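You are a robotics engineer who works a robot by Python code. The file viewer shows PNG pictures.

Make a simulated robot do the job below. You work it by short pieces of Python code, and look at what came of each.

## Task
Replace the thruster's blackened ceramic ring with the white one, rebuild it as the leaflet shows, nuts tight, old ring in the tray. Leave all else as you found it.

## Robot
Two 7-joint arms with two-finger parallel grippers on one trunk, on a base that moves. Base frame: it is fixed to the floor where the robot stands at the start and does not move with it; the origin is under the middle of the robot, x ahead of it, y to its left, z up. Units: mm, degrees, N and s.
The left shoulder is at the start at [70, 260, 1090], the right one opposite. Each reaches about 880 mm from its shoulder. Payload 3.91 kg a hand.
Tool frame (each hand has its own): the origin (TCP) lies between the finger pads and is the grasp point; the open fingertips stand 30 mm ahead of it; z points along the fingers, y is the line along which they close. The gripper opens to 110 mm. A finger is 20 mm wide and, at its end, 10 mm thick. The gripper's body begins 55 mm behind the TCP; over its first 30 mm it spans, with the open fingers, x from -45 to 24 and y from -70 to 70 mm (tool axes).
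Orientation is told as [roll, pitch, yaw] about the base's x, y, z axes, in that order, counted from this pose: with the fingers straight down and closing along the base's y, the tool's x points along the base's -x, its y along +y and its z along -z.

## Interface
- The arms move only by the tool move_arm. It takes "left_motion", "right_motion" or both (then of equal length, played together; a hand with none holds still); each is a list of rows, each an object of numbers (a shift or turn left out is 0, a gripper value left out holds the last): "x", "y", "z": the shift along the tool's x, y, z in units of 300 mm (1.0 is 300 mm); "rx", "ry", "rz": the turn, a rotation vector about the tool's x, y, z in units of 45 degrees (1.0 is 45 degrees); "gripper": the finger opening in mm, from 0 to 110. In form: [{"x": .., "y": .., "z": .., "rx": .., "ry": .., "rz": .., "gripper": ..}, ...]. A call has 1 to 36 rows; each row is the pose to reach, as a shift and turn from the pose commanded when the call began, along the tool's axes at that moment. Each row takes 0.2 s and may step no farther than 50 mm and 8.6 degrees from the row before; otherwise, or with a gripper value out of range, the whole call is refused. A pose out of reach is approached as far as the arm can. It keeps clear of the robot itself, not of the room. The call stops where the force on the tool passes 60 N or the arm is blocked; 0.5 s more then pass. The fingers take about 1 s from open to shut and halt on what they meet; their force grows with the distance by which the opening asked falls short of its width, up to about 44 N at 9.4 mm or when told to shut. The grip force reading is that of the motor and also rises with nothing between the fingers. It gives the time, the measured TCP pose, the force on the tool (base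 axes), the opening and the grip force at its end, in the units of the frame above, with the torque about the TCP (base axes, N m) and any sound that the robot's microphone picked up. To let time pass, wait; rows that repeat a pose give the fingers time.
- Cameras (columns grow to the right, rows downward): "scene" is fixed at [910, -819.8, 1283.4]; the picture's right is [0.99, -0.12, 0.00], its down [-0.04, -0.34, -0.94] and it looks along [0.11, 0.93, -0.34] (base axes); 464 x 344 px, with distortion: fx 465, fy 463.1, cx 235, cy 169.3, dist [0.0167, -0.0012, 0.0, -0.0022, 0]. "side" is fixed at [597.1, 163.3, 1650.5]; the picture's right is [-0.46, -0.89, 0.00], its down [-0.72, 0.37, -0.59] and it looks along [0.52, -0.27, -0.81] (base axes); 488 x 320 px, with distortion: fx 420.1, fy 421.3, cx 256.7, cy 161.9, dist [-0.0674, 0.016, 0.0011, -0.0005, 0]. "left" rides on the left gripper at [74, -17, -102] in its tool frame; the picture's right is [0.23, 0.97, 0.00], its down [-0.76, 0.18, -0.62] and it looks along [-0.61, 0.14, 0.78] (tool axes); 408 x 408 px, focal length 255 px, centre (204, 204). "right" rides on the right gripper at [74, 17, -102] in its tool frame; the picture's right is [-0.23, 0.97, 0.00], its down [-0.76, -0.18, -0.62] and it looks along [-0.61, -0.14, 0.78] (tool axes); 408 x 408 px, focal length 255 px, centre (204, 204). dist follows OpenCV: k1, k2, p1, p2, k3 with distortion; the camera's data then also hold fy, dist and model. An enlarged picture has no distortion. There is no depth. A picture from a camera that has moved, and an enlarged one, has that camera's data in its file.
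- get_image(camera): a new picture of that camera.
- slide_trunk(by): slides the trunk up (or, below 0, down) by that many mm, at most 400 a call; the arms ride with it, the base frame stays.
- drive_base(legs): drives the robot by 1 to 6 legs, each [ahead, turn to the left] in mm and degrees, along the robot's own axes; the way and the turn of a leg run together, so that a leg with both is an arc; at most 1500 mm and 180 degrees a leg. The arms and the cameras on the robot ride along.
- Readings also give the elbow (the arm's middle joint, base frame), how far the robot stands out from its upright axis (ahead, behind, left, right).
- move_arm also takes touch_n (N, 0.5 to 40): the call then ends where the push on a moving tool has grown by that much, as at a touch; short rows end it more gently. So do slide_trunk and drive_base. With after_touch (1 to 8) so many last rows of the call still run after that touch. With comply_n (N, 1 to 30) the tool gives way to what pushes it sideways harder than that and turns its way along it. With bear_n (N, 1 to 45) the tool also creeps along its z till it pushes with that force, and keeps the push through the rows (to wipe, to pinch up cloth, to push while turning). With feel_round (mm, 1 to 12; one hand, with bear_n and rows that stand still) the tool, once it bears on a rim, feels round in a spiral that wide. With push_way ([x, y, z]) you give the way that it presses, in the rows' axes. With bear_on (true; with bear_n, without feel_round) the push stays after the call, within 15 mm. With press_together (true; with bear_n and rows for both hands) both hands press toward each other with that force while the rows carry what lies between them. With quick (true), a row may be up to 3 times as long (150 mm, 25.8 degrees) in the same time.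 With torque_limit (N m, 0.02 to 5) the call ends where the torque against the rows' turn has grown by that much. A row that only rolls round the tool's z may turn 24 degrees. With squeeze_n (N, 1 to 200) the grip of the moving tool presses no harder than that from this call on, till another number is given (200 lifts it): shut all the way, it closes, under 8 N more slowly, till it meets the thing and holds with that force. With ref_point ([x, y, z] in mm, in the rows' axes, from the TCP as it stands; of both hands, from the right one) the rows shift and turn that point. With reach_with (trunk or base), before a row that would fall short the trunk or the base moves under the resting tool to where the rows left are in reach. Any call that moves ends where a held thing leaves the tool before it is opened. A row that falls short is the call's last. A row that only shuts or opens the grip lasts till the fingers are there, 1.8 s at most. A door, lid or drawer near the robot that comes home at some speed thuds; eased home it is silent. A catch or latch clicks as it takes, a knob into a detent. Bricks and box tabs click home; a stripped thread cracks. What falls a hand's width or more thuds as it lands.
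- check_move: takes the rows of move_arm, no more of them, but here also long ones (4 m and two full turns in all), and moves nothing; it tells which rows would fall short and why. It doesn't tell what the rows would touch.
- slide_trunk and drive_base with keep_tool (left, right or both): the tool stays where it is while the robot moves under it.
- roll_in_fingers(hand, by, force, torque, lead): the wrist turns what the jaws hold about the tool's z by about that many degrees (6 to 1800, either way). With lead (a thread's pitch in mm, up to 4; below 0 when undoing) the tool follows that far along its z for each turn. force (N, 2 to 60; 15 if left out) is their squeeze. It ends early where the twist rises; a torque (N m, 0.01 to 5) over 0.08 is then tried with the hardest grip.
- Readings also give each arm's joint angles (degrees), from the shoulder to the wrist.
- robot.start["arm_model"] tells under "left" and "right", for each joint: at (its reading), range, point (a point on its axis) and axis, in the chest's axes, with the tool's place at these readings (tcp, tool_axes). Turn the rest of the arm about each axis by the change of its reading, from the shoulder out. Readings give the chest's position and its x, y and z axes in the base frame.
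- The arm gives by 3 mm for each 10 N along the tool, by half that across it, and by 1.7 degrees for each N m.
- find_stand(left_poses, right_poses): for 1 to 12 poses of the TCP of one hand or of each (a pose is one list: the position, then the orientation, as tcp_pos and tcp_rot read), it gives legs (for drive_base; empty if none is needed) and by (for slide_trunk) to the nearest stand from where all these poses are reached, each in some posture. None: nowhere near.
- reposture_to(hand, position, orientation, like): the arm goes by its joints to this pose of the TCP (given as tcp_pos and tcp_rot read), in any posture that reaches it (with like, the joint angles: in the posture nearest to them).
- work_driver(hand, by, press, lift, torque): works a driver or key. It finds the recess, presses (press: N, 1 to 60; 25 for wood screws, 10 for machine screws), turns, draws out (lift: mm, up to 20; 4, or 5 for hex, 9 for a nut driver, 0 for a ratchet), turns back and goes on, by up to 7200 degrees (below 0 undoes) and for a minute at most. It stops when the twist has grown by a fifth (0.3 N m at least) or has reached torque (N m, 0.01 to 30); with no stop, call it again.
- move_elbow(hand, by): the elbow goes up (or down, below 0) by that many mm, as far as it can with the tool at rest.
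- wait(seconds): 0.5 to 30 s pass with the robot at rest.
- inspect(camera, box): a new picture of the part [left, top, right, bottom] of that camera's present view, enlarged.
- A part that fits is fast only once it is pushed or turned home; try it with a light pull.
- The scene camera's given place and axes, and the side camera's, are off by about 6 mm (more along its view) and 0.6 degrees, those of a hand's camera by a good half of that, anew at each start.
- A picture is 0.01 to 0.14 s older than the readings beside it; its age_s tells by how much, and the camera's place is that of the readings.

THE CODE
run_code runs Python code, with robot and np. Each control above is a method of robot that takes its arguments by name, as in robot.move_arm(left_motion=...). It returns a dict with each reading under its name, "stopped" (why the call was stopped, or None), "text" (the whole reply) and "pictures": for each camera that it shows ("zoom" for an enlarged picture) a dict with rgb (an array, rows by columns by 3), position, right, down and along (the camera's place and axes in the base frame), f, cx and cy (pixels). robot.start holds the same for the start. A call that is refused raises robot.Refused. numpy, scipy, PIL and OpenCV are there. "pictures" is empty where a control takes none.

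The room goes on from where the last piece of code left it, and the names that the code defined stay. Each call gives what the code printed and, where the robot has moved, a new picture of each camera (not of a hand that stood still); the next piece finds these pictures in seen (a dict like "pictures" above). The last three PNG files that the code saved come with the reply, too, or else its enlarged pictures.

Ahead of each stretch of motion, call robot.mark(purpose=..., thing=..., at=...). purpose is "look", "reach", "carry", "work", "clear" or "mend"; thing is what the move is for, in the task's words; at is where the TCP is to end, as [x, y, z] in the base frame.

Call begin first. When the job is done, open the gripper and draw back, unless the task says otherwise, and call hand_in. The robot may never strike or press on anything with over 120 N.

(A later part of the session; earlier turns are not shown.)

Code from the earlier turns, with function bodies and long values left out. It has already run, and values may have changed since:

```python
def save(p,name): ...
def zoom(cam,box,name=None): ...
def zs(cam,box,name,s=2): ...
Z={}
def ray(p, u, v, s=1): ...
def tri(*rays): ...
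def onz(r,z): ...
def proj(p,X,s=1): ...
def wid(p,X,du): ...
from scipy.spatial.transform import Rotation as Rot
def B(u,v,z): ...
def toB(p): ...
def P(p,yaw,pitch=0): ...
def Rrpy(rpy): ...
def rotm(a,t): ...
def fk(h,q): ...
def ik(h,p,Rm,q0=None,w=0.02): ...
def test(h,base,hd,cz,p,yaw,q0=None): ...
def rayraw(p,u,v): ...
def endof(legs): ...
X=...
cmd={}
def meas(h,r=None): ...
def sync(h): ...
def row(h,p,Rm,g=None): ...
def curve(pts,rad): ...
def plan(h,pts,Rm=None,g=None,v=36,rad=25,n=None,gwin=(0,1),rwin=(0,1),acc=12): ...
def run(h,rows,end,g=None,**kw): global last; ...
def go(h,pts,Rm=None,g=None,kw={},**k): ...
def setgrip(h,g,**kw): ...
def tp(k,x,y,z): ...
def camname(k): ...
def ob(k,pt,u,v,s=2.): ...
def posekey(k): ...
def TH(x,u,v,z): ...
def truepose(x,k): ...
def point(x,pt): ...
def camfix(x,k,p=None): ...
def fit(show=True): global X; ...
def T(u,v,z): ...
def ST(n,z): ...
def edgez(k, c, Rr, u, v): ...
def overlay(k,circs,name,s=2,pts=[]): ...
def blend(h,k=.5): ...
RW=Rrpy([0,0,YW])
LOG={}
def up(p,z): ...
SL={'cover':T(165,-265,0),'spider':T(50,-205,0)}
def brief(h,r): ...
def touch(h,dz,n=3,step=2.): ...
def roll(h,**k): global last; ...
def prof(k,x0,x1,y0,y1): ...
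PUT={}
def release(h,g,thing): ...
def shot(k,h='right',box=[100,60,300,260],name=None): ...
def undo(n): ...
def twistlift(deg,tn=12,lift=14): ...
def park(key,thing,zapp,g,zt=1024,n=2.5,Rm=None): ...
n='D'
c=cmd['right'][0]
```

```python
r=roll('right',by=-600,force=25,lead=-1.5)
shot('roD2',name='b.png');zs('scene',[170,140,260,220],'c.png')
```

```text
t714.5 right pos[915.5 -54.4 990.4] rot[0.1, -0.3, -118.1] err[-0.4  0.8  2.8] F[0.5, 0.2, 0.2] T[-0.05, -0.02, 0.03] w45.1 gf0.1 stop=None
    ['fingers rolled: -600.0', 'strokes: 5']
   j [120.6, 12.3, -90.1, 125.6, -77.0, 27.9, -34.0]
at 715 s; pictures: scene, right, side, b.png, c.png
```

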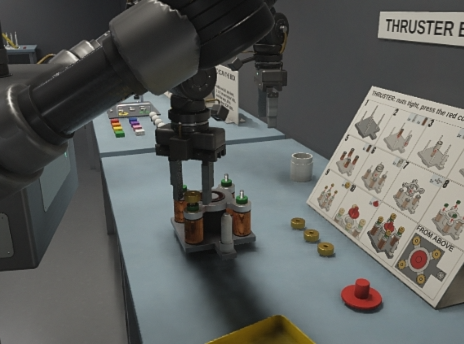

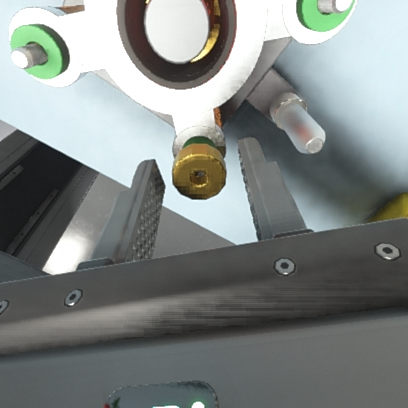

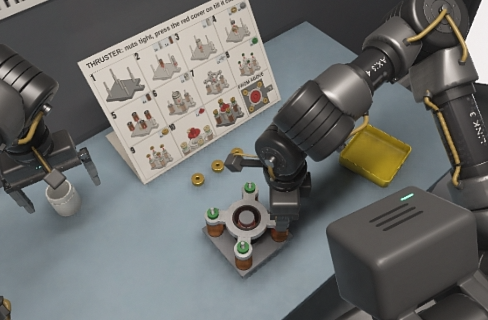

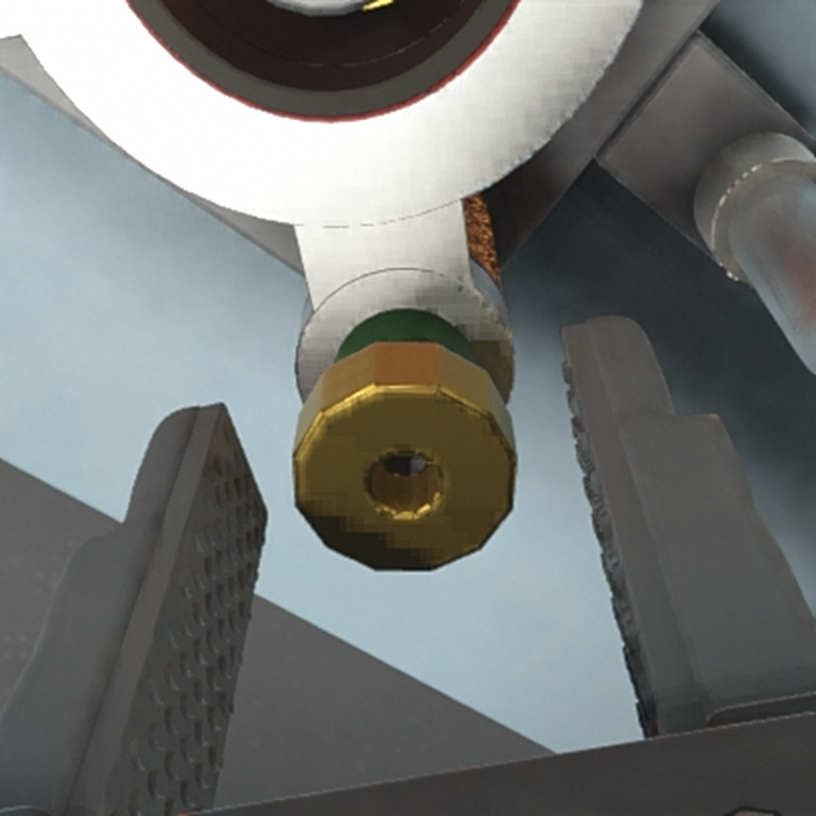

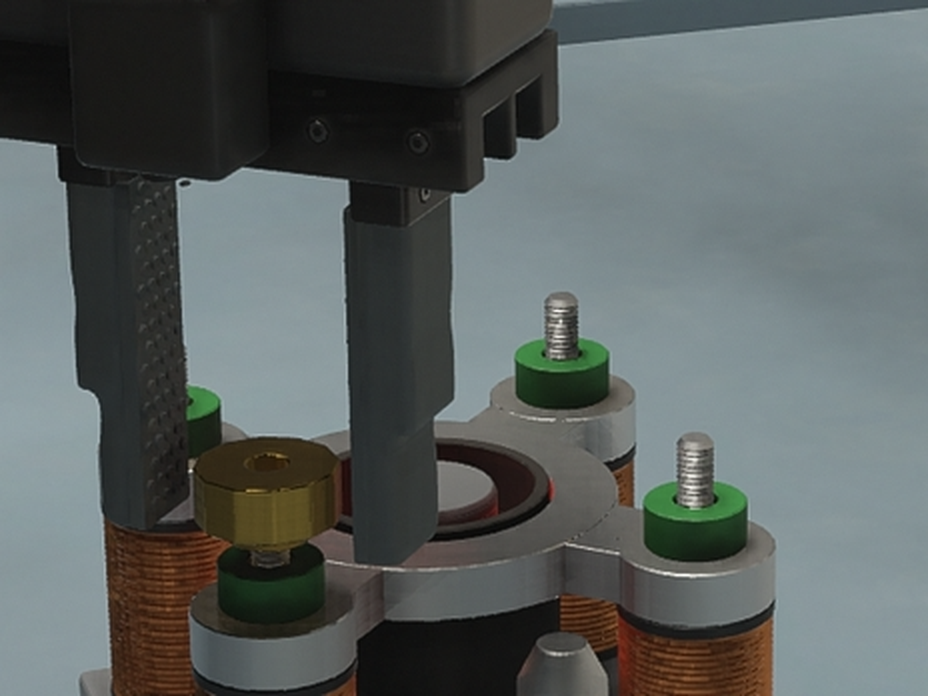

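```python
robot.mark(purpose='work',thing='nut',at=list(ST('D',1006)))
c,Rc=cmd['right']
rw=row('right',c+[0,0,1.5],Rc)
r=run('right',[rw,dict(rw,gripper=0.)],(c+[0,0,1.5],Rc),0)
r=twistlift(125)
shot('roD3',name='b.png');zs('scene',[170,140,260,220],'c.png')
```

```text
t715.4 right pos[915.4 -53.4 992. ] rot[0.1, -0.3, -118.1] err[-0.1  1.   0.1] F[-1.6, 0.2, 0.5] T[0.0, 0.04, -0.01] w28.9 gf44.0 stop=None
t720.7 right pos[ 915.2  -54.  1006.2] rot[-0.4, 0.3, 6.7] err[-0.3  0.4  0.3] F[0.8, 0.3, -0.6] T[-0.02, 0.01, -0.04] w28.4 gf44.6 stop=None
at 721 s; pictures: scene, right, side, b.png, c.png
```

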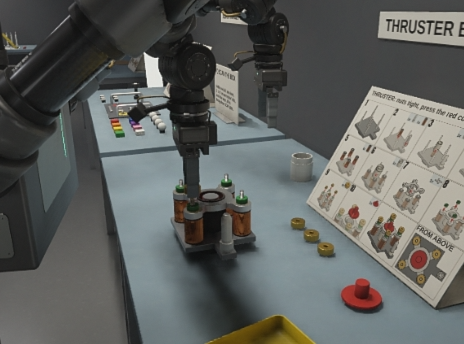

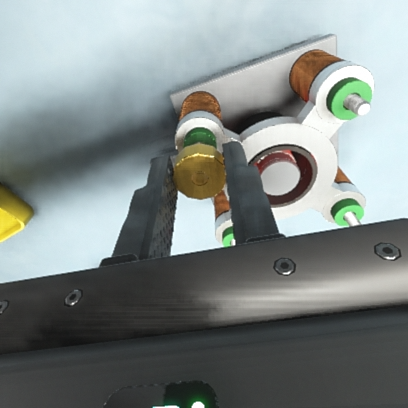

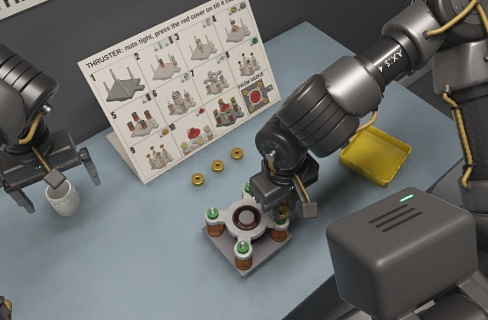

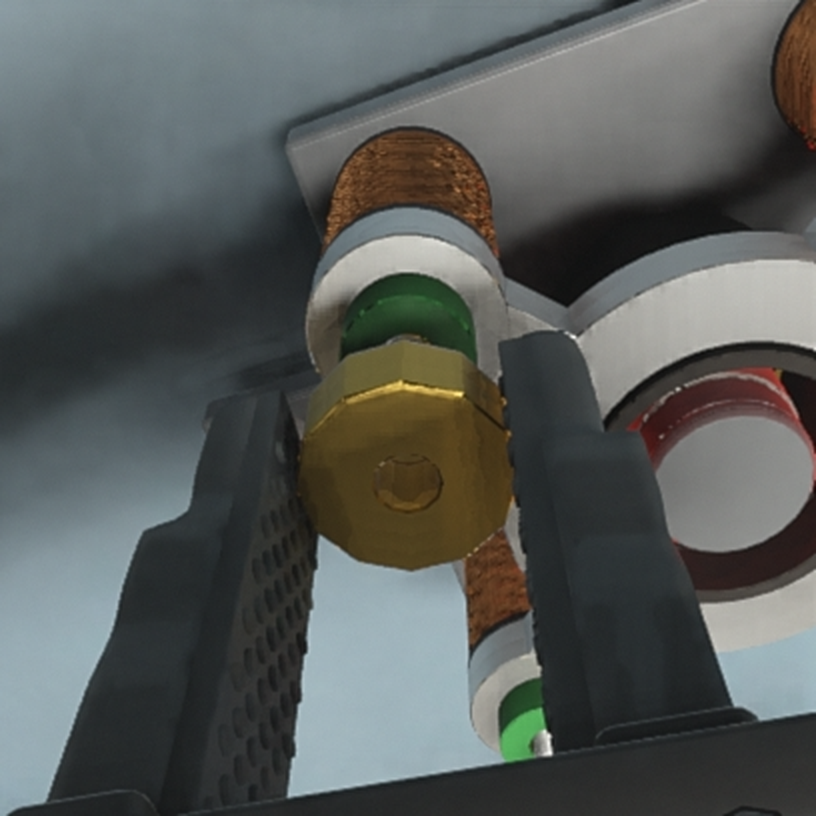

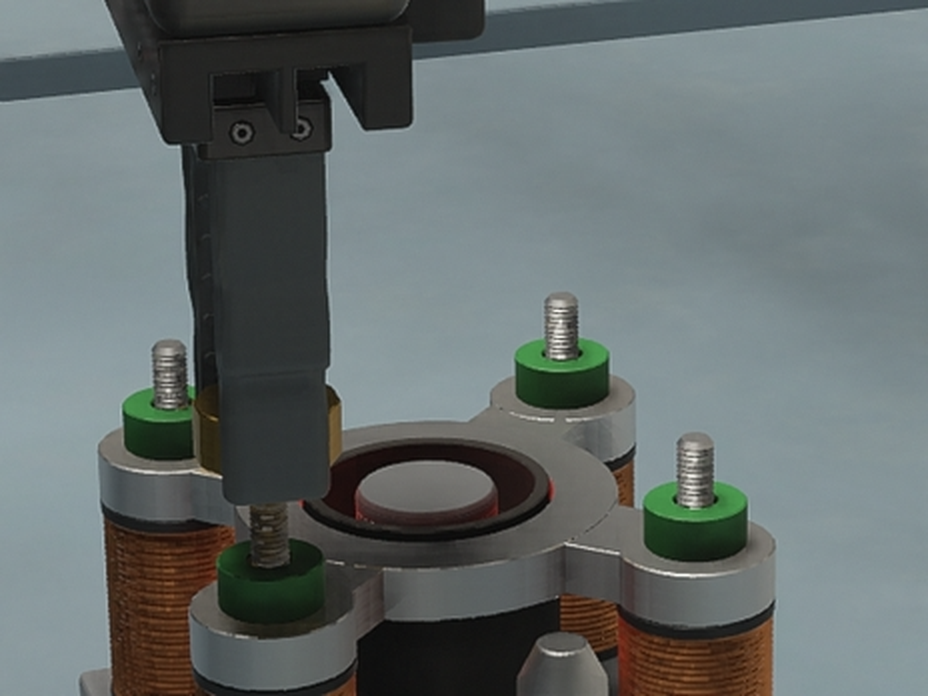

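```python
park('nD','nut',888,42,zt=1022,Rm=Rrpy([0,0,-160]))
def getspacer(n):
    c=cmd['right'][0]
    robot.mark(purpose='reach',thing='green spacer',at=list(ST(n,976)))
    go('right',[up(c,1016),ST(n,1016),ST(n,976)],RW,g=34,gwin=(0.2,1),rad=22)
    r=setgrip('right',0)
    shot('rs'+n,name='a.png');overlay('rs'+n,[(ST(n,954),11),(ST(n,967.4),3)],'a.png',pts=[tp('rs'+n,0,0,22)])
    return r
r=getspacer('D');zs('scene',[170,140,260,220],'c.png')
```

```text
t726.4 right pos[1167.3 -132.7  888.1] rot[0.2, 0.0, -160.0] err[-0.4  0.5  0.1] F[0.1, -0.2, -0.3] T[0.01, 0.03, -0.03] w28.4 gf44.1 stop=None
t727.9 right pos[1167.8 -131.7  883.4] rot[0.2, 0.0, -160.0] err[0. 0. 0.] F[-0.2, -1.2, 0.2] T[0.03, 0.0, 0.01] w28.4 gf43.7 stop=stopped in row 5 (right hand): the force on the tool changed by as much as was asked; the commanded pose now lies on the row's line, as far along as the tool got
    ["stopped in row 5 (right hand): the force on the tool changed by as much as was asked; the commanded pose now lies on the row's line, as far along as the tool got"]
t728.4 right pos[1167.5 -132.4  882.1] rot[0.2, 0.0, -160.0] err[-0.2  0.8 -1.2] F[0.2, 0.2, -0.2] T[-0.02, 0.03, -0.01] w42.1 gf0.1 stop=None
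t731.8 right pos[914.7 -53.6 973.8] rot[0.2, 0.0, -167.8] err[ 0.2  0.6 -2.2] F[-0.9, -0.1, -0.8] T[-0.01, 0.01, -0.01] w34.2 gf0.1 stop=None
t732.6 right pos[914.8 -53.6 973.9] rot[0.2, 0.0, -167.8] err[ 0.3  0.6 -2.1] F[-0.5, 0.3, 0.8] T[0.01, 0.0, 0.04] w20.7 gf43.4 stop=None
at 733 s; pictures: scene, right, side, a.png, c.png
```

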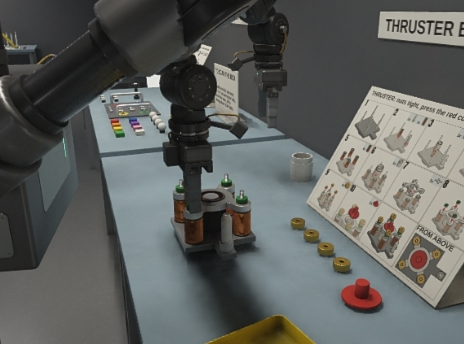

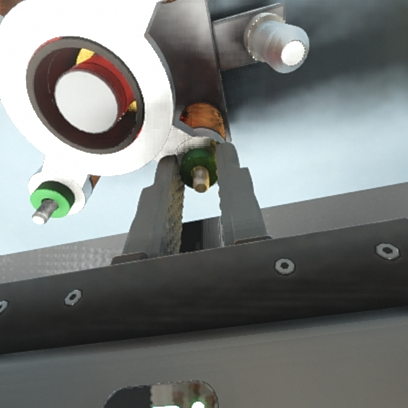

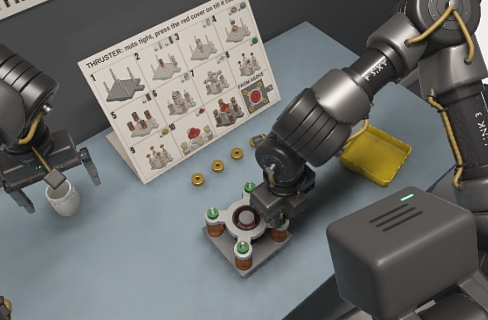

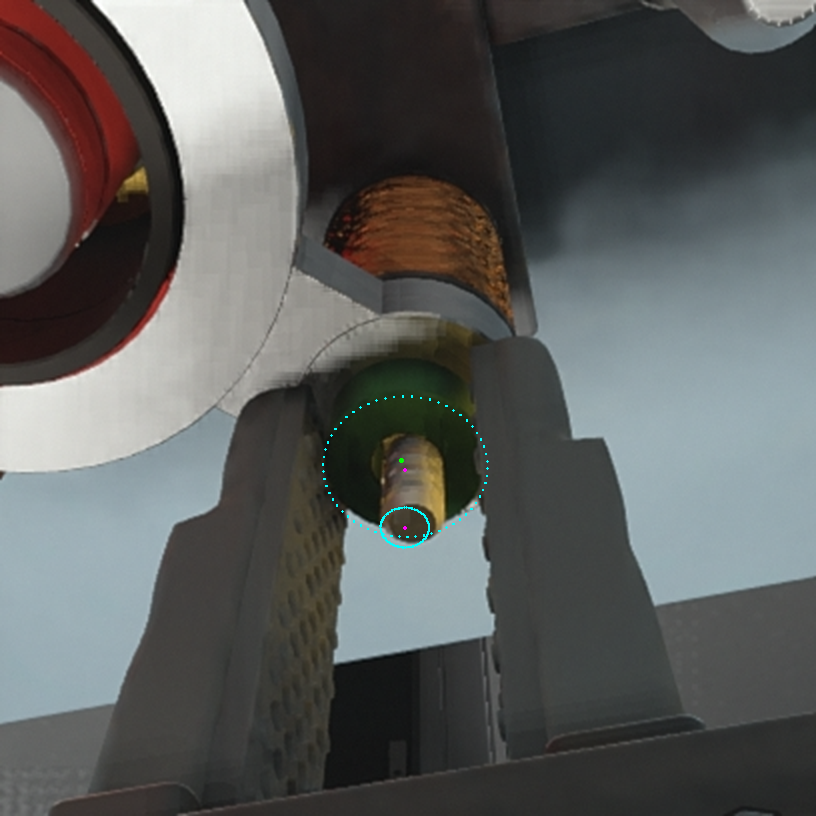

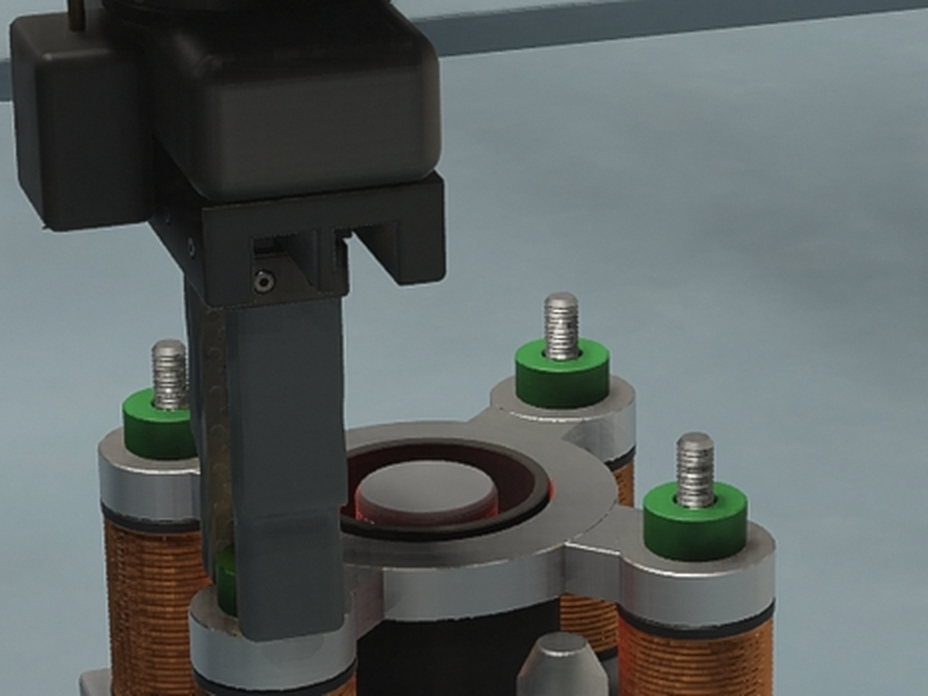

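```python
def nudge(h,kl=.15,kz=.4):
    p,_=meas(h);p0,Rc=cmd[h];cmd[h]=(p0+np.array([kl,kl,kz])*(p-p0),Rc)
cmd['right']=(cmd['right'][0]+[0,0.9,-1.3],RW)
def parkspacer(n):
    c=cmd['right'][0];s=SL['s'+n]
    robot.mark(purpose='carry',thing='green spacer',at=list(up(s,881)))
    go('right',[up(c,1018),up(s,1018),up(s,886)],RW,rad=14,acc=7)
    nudge('right')
    r=touch('right',11,n=2.5)
    PUT['s'+n]=cmd['right'][0].copy();shot('rps'+n,name='b.png')
    assert r['stopped']
    release('right',34,'green spacer');nudge('right')
parkspacer('D')
r=getspacer('A');nudge('right')
```

```text
t736.4 right pos[1122.8 -143.5  885.1] rot[0.2, 0.0, -167.8] err[-0.9 -0.9 -0.9] F[-0.1, 0.2, 0.1] T[-0.01, -0.03, -0.01] w20.7 gf44.0 stop=None
t738.0 right pos[1122.8 -142.   879.3] rot[0.2, 0.0, -167.8] err[0. 0. 0.] F[0.7, -0.4, 1.0] T[-0.03, -0.02, 0.02] w20.7 gf43.7 stop=stopped in row 5 (right hand): the force on the tool changed by as much as was asked; the commanded pose now lies on the row's line, as far along as the tool got
    ["stopped in row 5 (right hand): the force on the tool changed by as much as was asked; the commanded pose now lies on the row's line, as far along as the tool got"]
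t738.6 right pos[1122.9 -142.   879.2] rot[0.2, 0.0, -167.8] err[-0.6  0.8  0.2] F[0.8, 0.2, 1.0] T[0.03, 0.0, 0.01] w33.8 gf0.0 stop=None
t741.6 right pos[1005.1  -36.   977. ] rot[0.2, 0.0, -167.8] err[ 0.4 -1.1  1. ] F[-0.3, 1.0, -1.3] T[0.01, 0.02, 0.0] w33.8 gf0.1 stop=None
t742.1 right pos[1005.4  -35.9  976.8] rot[0.2, 0.0, -167.8] err[ 0.7 -1.   0.8] F[-0.3, 0.0, -0.1] T[-0.01, 0.0, -0.03] w20.7 gf43.8 stop=None
at 742 s; pictures: scene, right, side, b.png, a.png
```

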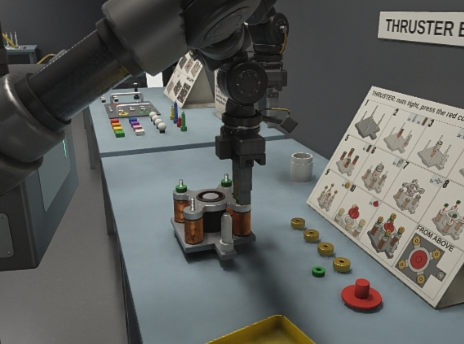

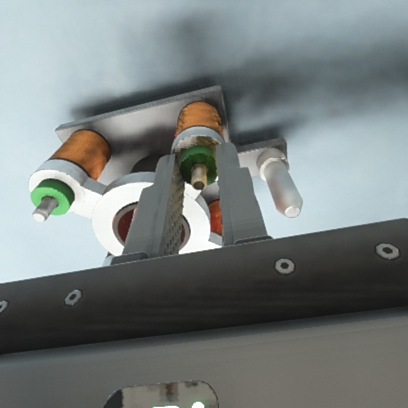

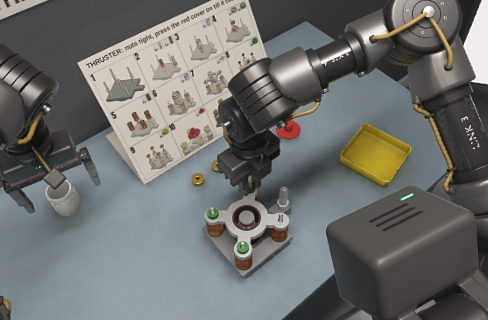

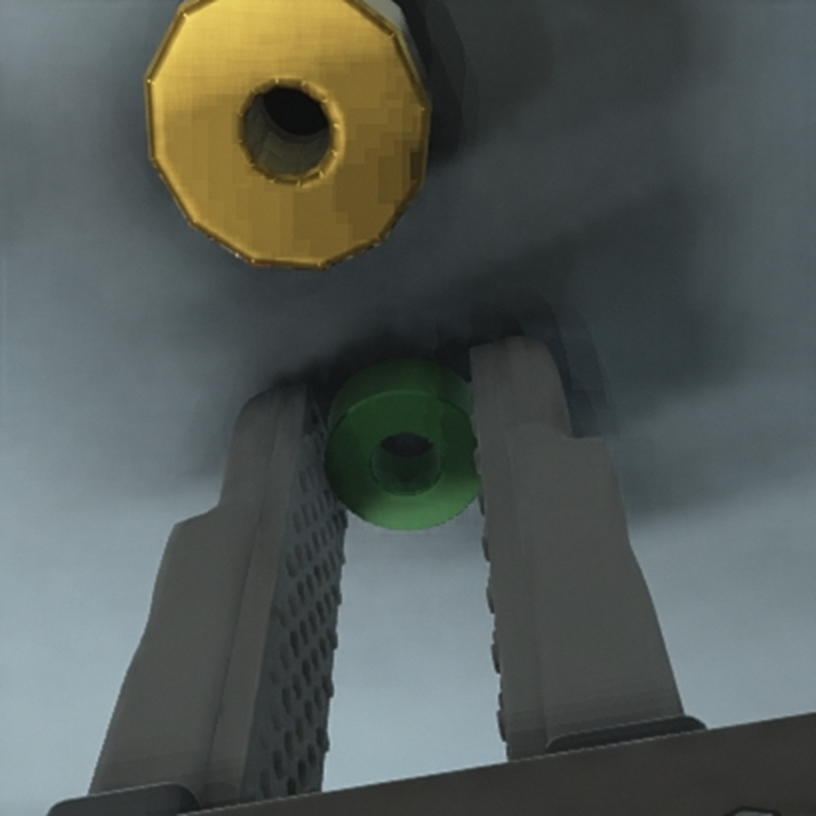

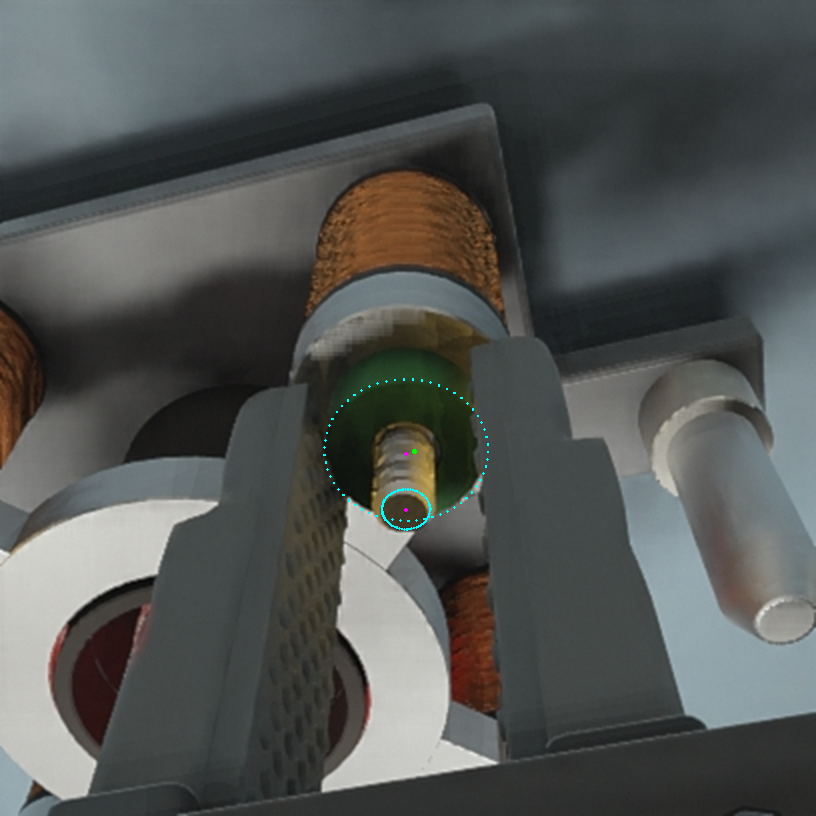

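```python
parkspacer('A')
r=getspacer('C');nudge('right')
assert 19<r['right_width']<23
parkspacer('C')
r=getspacer('B');nudge('right')
assert 19<r['right_width']<23
parkspacer('B')
Z['sc8']=zs('scene',[170,140,260,220],'c.png');Z['si8']=zs('side',[195,165,305,280],'a.png')
```

```text
t745.1 right pos[1112.3  -88.5  886.5] rot[0.2, 0.0, -167.8] err[ 0.6 -1.6  0.5] F[0.3, 0.2, 0.1] T[-0.01, 0.01, 0.04] w20.7 gf44.1 stop=None
t746.7 right pos[1111.3  -86.7  882.7] rot[0.2, 0.0, -167.8] err[0. 0. 0.] F[-0.2, 0.2, 0.5] T[0.0, -0.03, -0.01] w20.7 gf43.6 stop=stopped in row 5 (right hand): the force on the tool changed by as much as was asked; the commanded pose now lies on the row's line, as far along as the tool got
    ["stopped in row 5 (right hand): the force on the tool changed by as much as was asked; the commanded pose now lies on the row's line, as far along as the tool got"]
t747.4 right pos[1109.8  -86.9  882.2] rot[0.2, 0.0, -167.8] err[-2.   0.2 -0.4] F[-0.7, 0.5, 0.5] T[0.02, 0.01, -0.01] w33.7 gf0.1 stop=None
t750.8 right pos[894.8  34.5 976.3] rot[0.2, 0.0, -167.9] err[-0.4 -1.4  0.3] F[-0.9, 0.5, 0.7] T[0.01, 0.0, -0.01] w33.7 gf0.0 stop=None
t751.5 right pos[896.7  36.4 975.6] rot[0.2, 0.0, -167.8] err[ 1.5  0.5 -0.4] F[0.2, -0.3, 0.2] T[0.01, 0.02, -0.02] w20.8 gf44.2 stop=None
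t755.1 right pos[1098.3  -30.7  885.5] rot[0.2, 0.0, -167.8] err[-1.4  0.5 -0.5] F[0.6, -0.1, -0.4] T[0.01, 0.03, -0.01] w20.8 gf43.6 stop=None
t756.3 right pos[1098.7  -31.   882.5] rot[0.2, 0.0, -167.9] err[0. 0. 0.] F[-0.5, 0.2, 0.5] T[-0.02, 0.0, 0.0] w20.8 gf44.7 stop=stopped in row 4 (right hand): the force on the tool changed by as much as was asked; the commanded pose now lies on the row's line, as far along as the tool got
    ["stopped in row 4 (right hand): the force on the tool changed by as much as was asked; the commanded pose now lies on the row's line, as far along as the tool got"]
t757.1 right pos[1098.6  -31.5  882.2] rot[0.2, 0.0, -167.9] err[-0.9 -0.4 -0.1] F[0.1, 0.0, 0.1] T[-0.04, -0.01, 0.01] w33.8 gf0.2 stop=None
t759.9 right pos[983.8  56.3 975.3] rot[0.2, 0.0, -167.9] err[-1.5  1.  -0.7] F[0.2, -0.2, -0.6] T[0.01, 0.02, -0.04] w33.8 gf0.1 stop=None
t760.7 right pos[984.1  55.9 975.1] rot[0.3, 0.0, -167.9] err[-1.2  0.6 -0.9] F[-0.7, -1.8, 0.3] T[-0.04, -0.01, -0.05] w20.7 gf44.5 stop=None
t763.7 right pos[1086.6   24.9  888.4] rot[0.2, 0.0, -167.9] err[-1.2  0.3  2.4] F[-0.2, -0.3, 0.6] T[0.01, -0.01, 0.03] w20.7 gf43.9 stop=None
t765.4 right pos[1087.6   23.9  881.3] rot[0.2, 0.0, -167.8] err[0. 0. 0.] F[0.6, 0.6, 0.1] T[0.02, 0.02, 0.02] w20.7 gf44.3 stop=stopped in row 6 (right hand): the force on the tool changed by as much as was asked; the commanded pose now lies on the row's line, as far along as the tool got
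    ["stopped in row 6 (right hand): the force on the tool changed by as much as was asked; the commanded pose now lies on the row's line, as far along as the tool got"]
t766.0 right pos[1087.8   24.   881.1] rot[0.2, 0.0, -167.8] err[ 0.2 -0.6 -0.2] F[-0.4, 0.1, -0.6] T[0.02, -0.01, 0.0] w33.7 gf0.0 stop=None
at 766 s; pictures: scene, right, side, b.png, c.png, a.png
```

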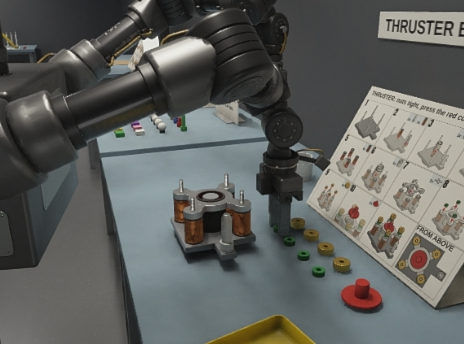

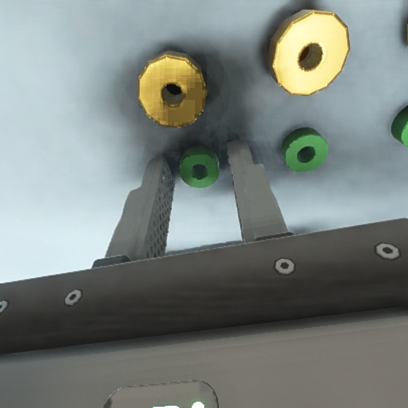

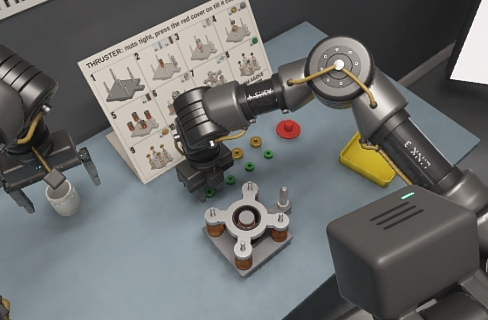

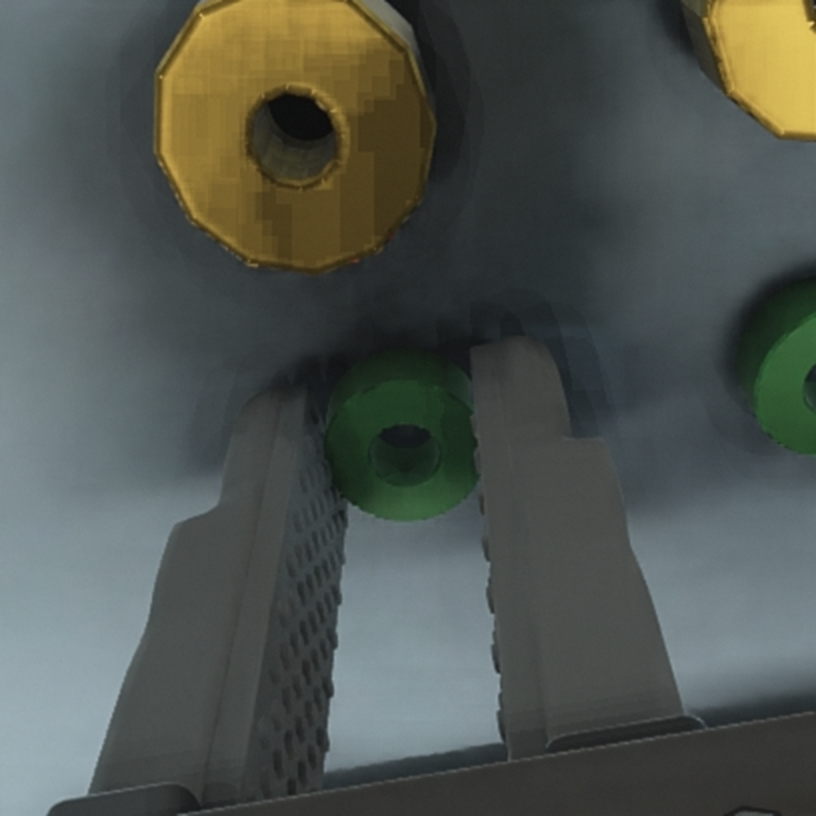

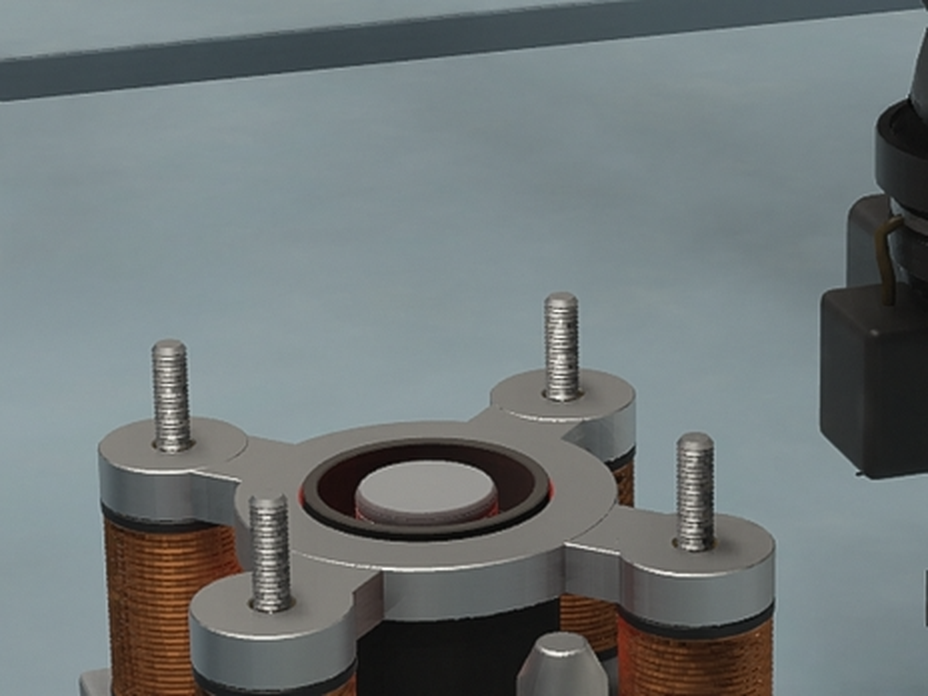

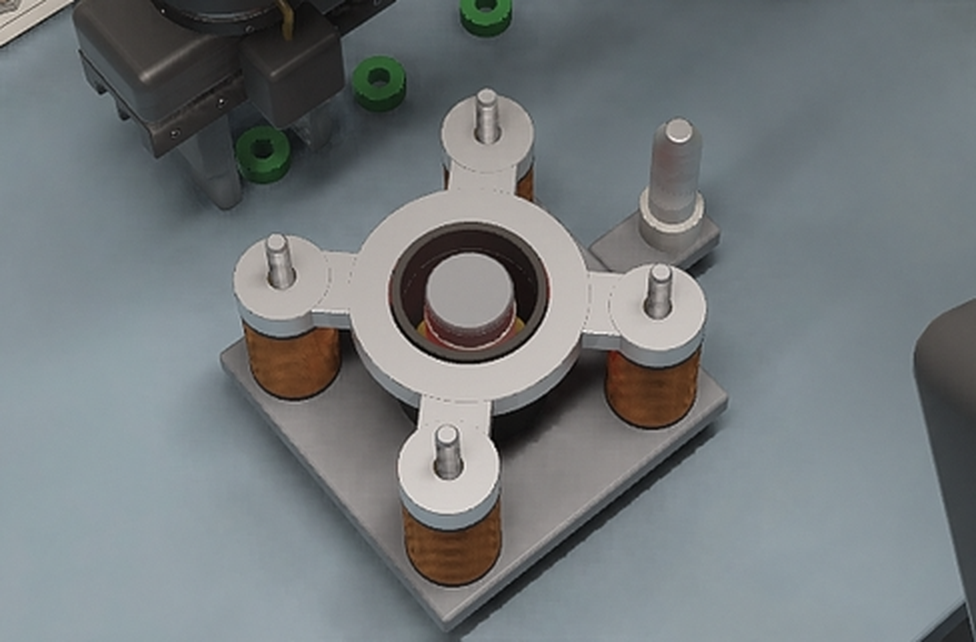

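```python
for n,u,v in [('sA',486,96),('sB',276,242),('sC',446,433),('sD',659,272)]: ob('si8',n,u,v,1.5)
c=cmd['right'][0]
robot.mark(purpose='reach',thing='spider plate',at=list(T(0,0,963.5)))
go('right',[up(c,930),T(120,-4,1016),T(0,0,1016),T(0,0,963.5)],RW,g=97,gwin=(0.2,1),rad=24)
nudge('right')
shot('rsp0',box=[20,0,360,300],name='a.png')
r=setgrip('right',0)
shot('rsp1',box=[20,0,360,300],name='b.png');zs('scene',[170,140,260,220],'c.png')
LOG['spider_pick']=cmd['right'][0].copy()
```

```text
t768.7 right pos[948.7  -1.7 963.9] rot[-0.1, 0.0, -167.8] err[-1.2 -2.2  0.4] F[1.0, -0.1, -0.9] T[-0.01, 0.02, -0.02] w97.4 gf0.0 stop=None
t769.6 right pos[949.2  -1.4 963.8] rot[-0.1, 0.0, -167.8] err[-0.5 -1.6  0.1] F[1.1, 0.0, 1.8] T[0.19, 0.15, -0.02] w83.7 gf43.7 stop=None
at 770 s; pictures: scene, right, side, a.png, b.png, c.png
```

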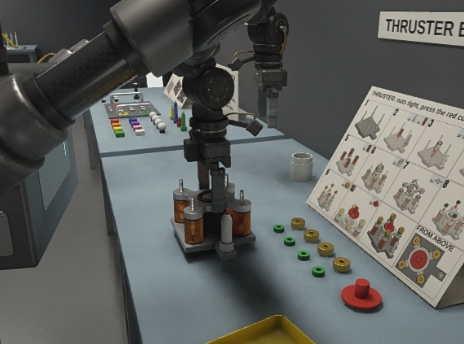

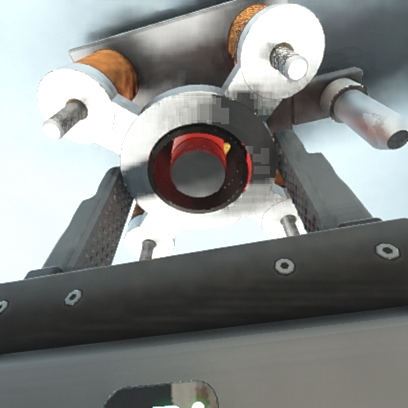

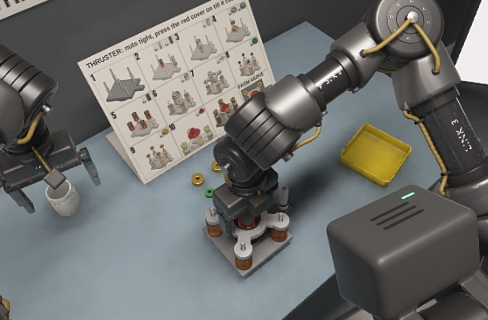

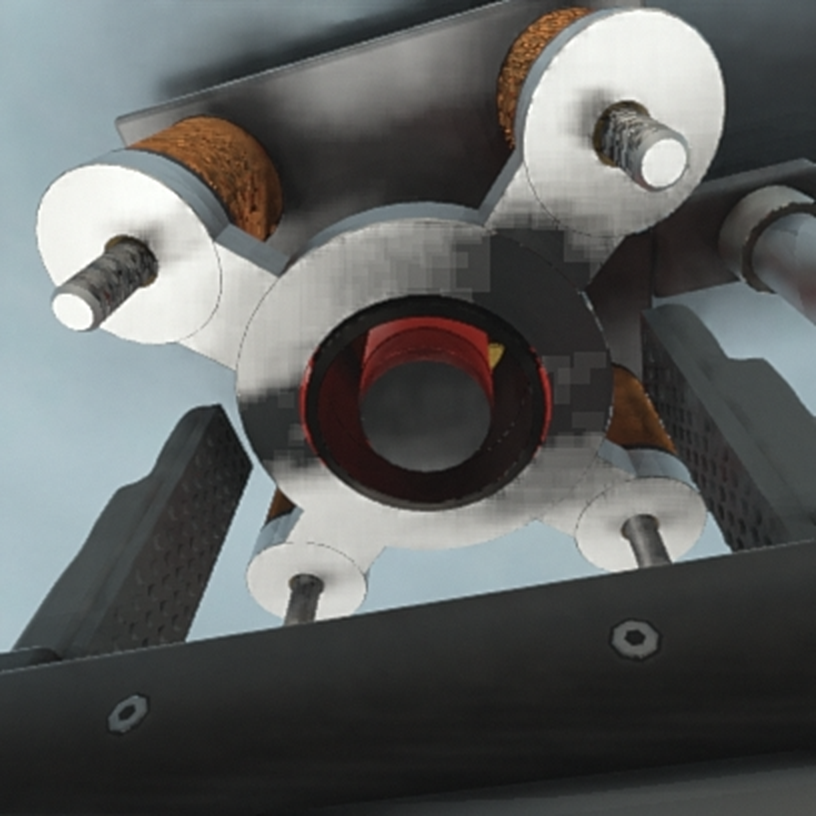

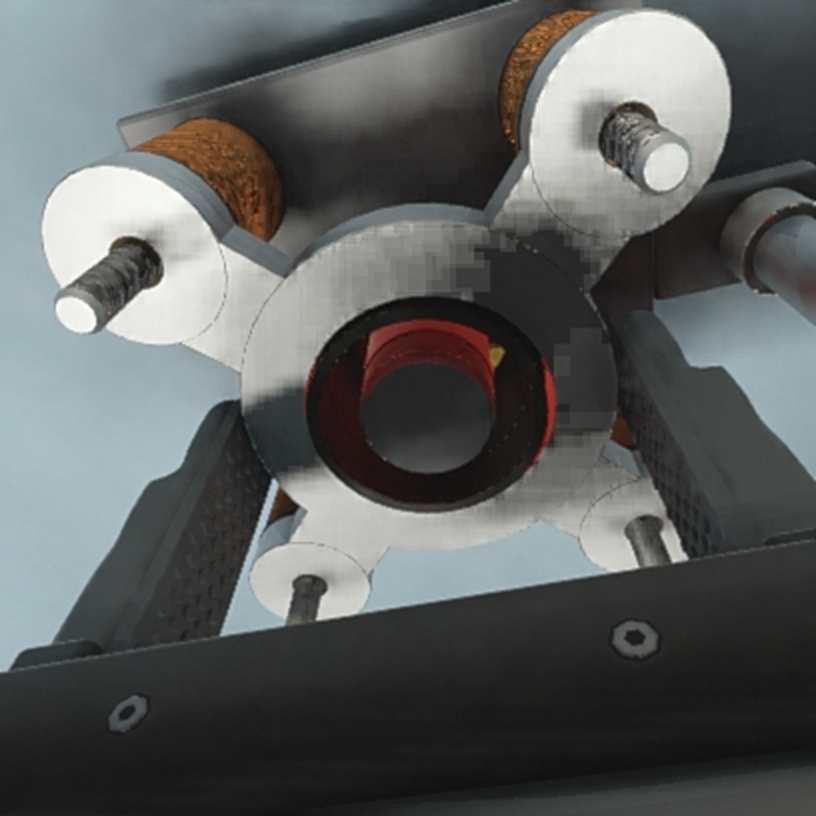

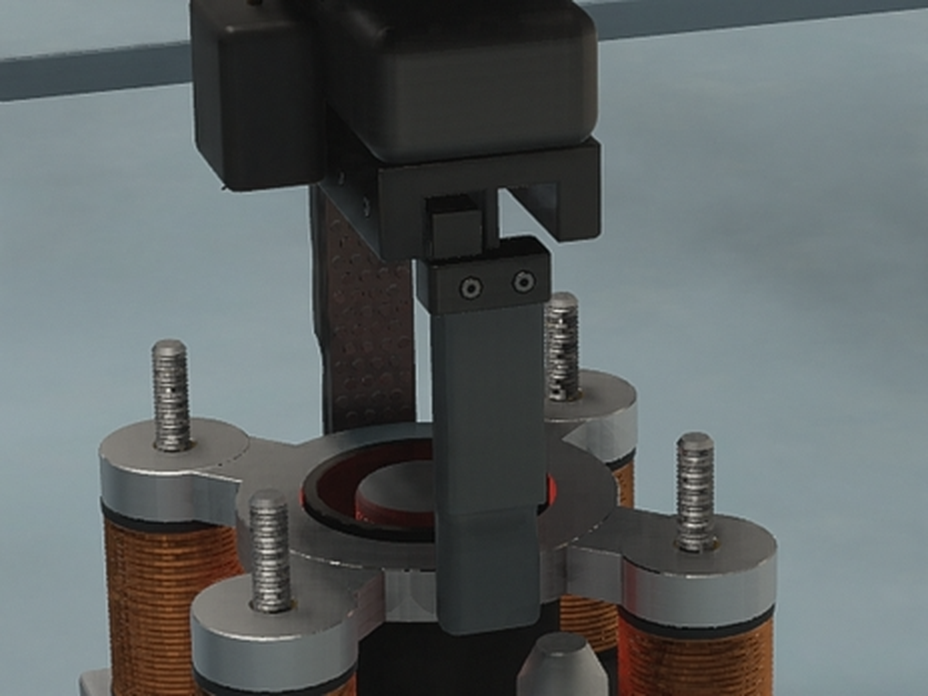

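```python
robot.mark(purpose='carry',thing='spider plate',at=list(T(0,0,1012)))
c,Rc=cmd['right']
rows=[row('right',c+[0,0,z],Rc) for z in np.r_[2,np.arange(5,46,5)]]
r=run('right',rows,(c+[0,0,45],Rc),touch_n=15)
shot('rsp2',box=[20,0,360,300],name='b.png');zs('scene',[160,150,270,260],'c.png')
```

```text
t772.0 right pos[ 948.6   -0.1 1005.7] rot[-0.1, 0.0, -167.9] err[-1.1 -0.3 -3. ] F[-0.2, 0.5, -2.9] T[-0.01, -0.02, 0.0] w83.7 gf43.3 stop=None
at 772 s; pictures: scene, right, side, b.png, c.png
```

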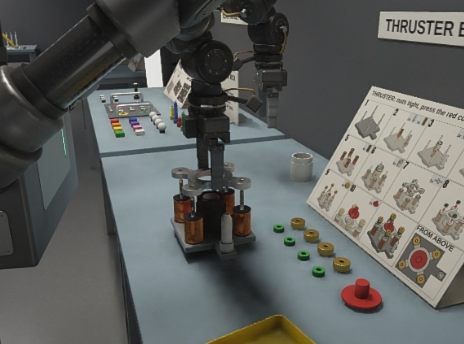

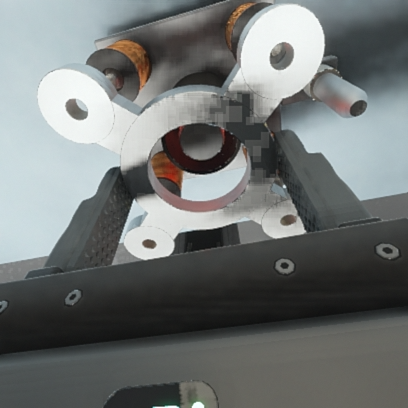

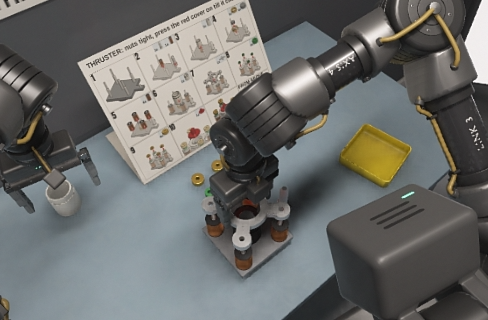

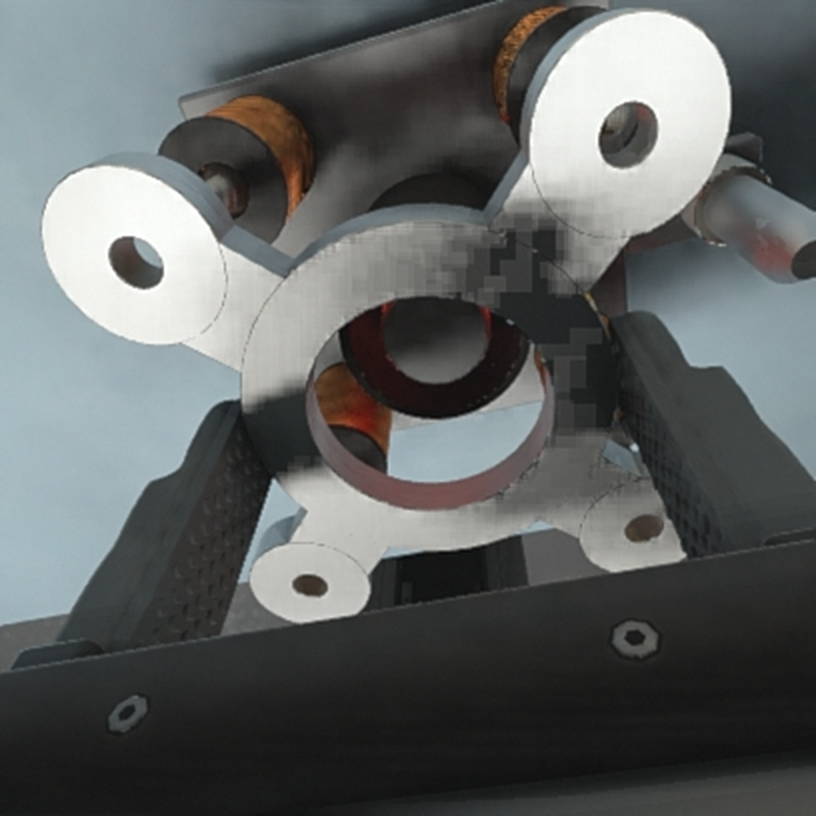

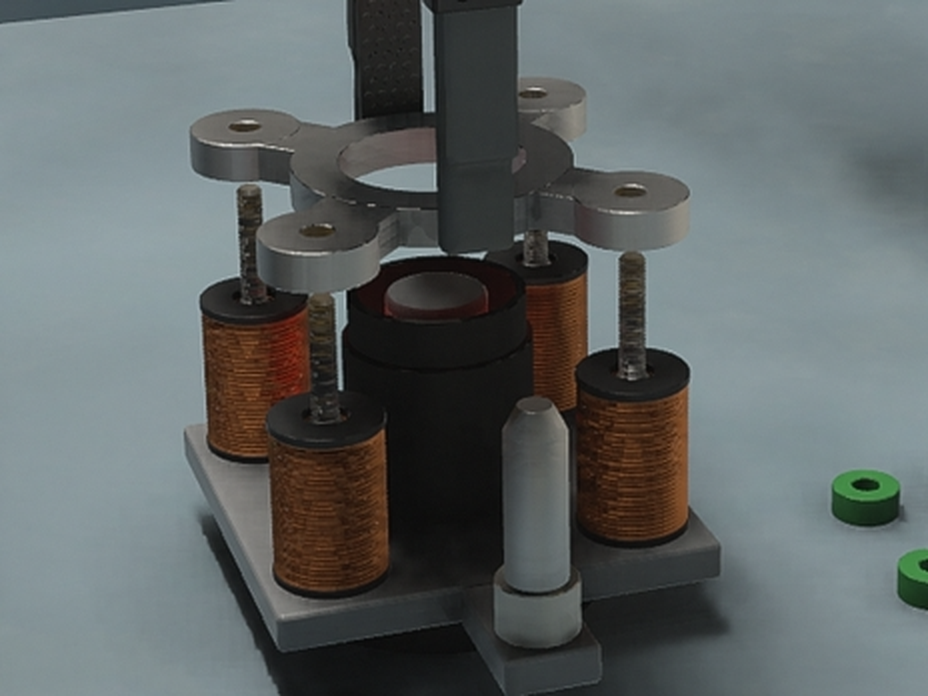

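```python
def toT(p):
    c,s=np.cos(np.radians(X['yaw'])),np.sin(np.radians(X['yaw']));d=np.array(p)-[X['cx'],X['cy'],0];return np.array([c*d[0]+s*d[1],-s*d[0]+c*d[1],d[2]])
ptr=camfix(X,'side_tr')
tc,e=tri(ray(ptr,234,322,2),ray(camfix(X,'scene_tr'),553,496,2));print(toT(tc),e)
TR=[onz(ray(ptr,*uv,2),tc[2]) for uv in [(415,100),(748,272),(578,513),(234,322)]]
print([toT(p) for p in TR],np.mean(TR,0))
```

```text
[  14.2 -291.5  878. ] [1.2, 1.2]
[array([  42. , -411.2,  878. ]), array([ -80.2, -438.5,  878. ]), array([-106. , -319.7,  878. ]), array([  15.5, -291.9,  878. ])] [ 995.2 -363.4  878. ]
at 772 s; pictures: none, as the robot has not moved
```

```python
c=cmd['right'][0];s=SL['spider']
robot.mark(purpose='carry',thing='spider plate',at=list(up(s,881)))
go('right',[up(c,1025),up(s,1025),up(s,887)],RW,rad=22,acc=8)
r=touch('right',12,n=3)
assert r['stopped']
PUT['spider']=cmd['right'][0].copy();shot('rsp3',box=[20,0,360,300])
release('right',97,'spider plate');nudge('right')
shot('rsp4',box=[20,0,360,300],name='a.png')
Z['si9']=zs('side',[195,165,305,280],'b.png');Z['sc9']=zs('scene',[160,160,270,270],'c.png')
```

```text
t775.4 right pos[1043.7 -189.1  886.2] rot[-0.1, 0.0, -167.8] err[ 2.   0.8 -0.8] F[0.7, 0.1, -2.6] T[-0.03, -0.01, 0.01] w83.7 gf44.1 stop=None
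t776.7 right pos[1043.8 -190.2  881.4] rot[-0.1, 0.0, -167.8] err[0. 0. 0.] F[0.6, -1.0, -1.9] T[0.0, -0.06, -0.05] w83.7 gf44.0 stop=stopped in row 4 (right hand): the force on the tool changed by as much as was asked; the commanded pose now lies on the row's line, as far along as the tool got
    ["stopped in row 4 (right hand): the force on the tool changed by as much as was asked; the commanded pose now lies on the row's line, as far along as the tool got"]
t777.3 right pos[1041.6 -190.2  881.3] rot[-0.1, 0.0, -167.8] err[-0.1 -0.3 -0.1] F[-0.2, -0.8, -0.3] T[0.01, 0.0, 0.02] w97.4 gf0.1 stop=None
at 777 s; pictures: scene, right, side, a.png, b.png, c.png
```

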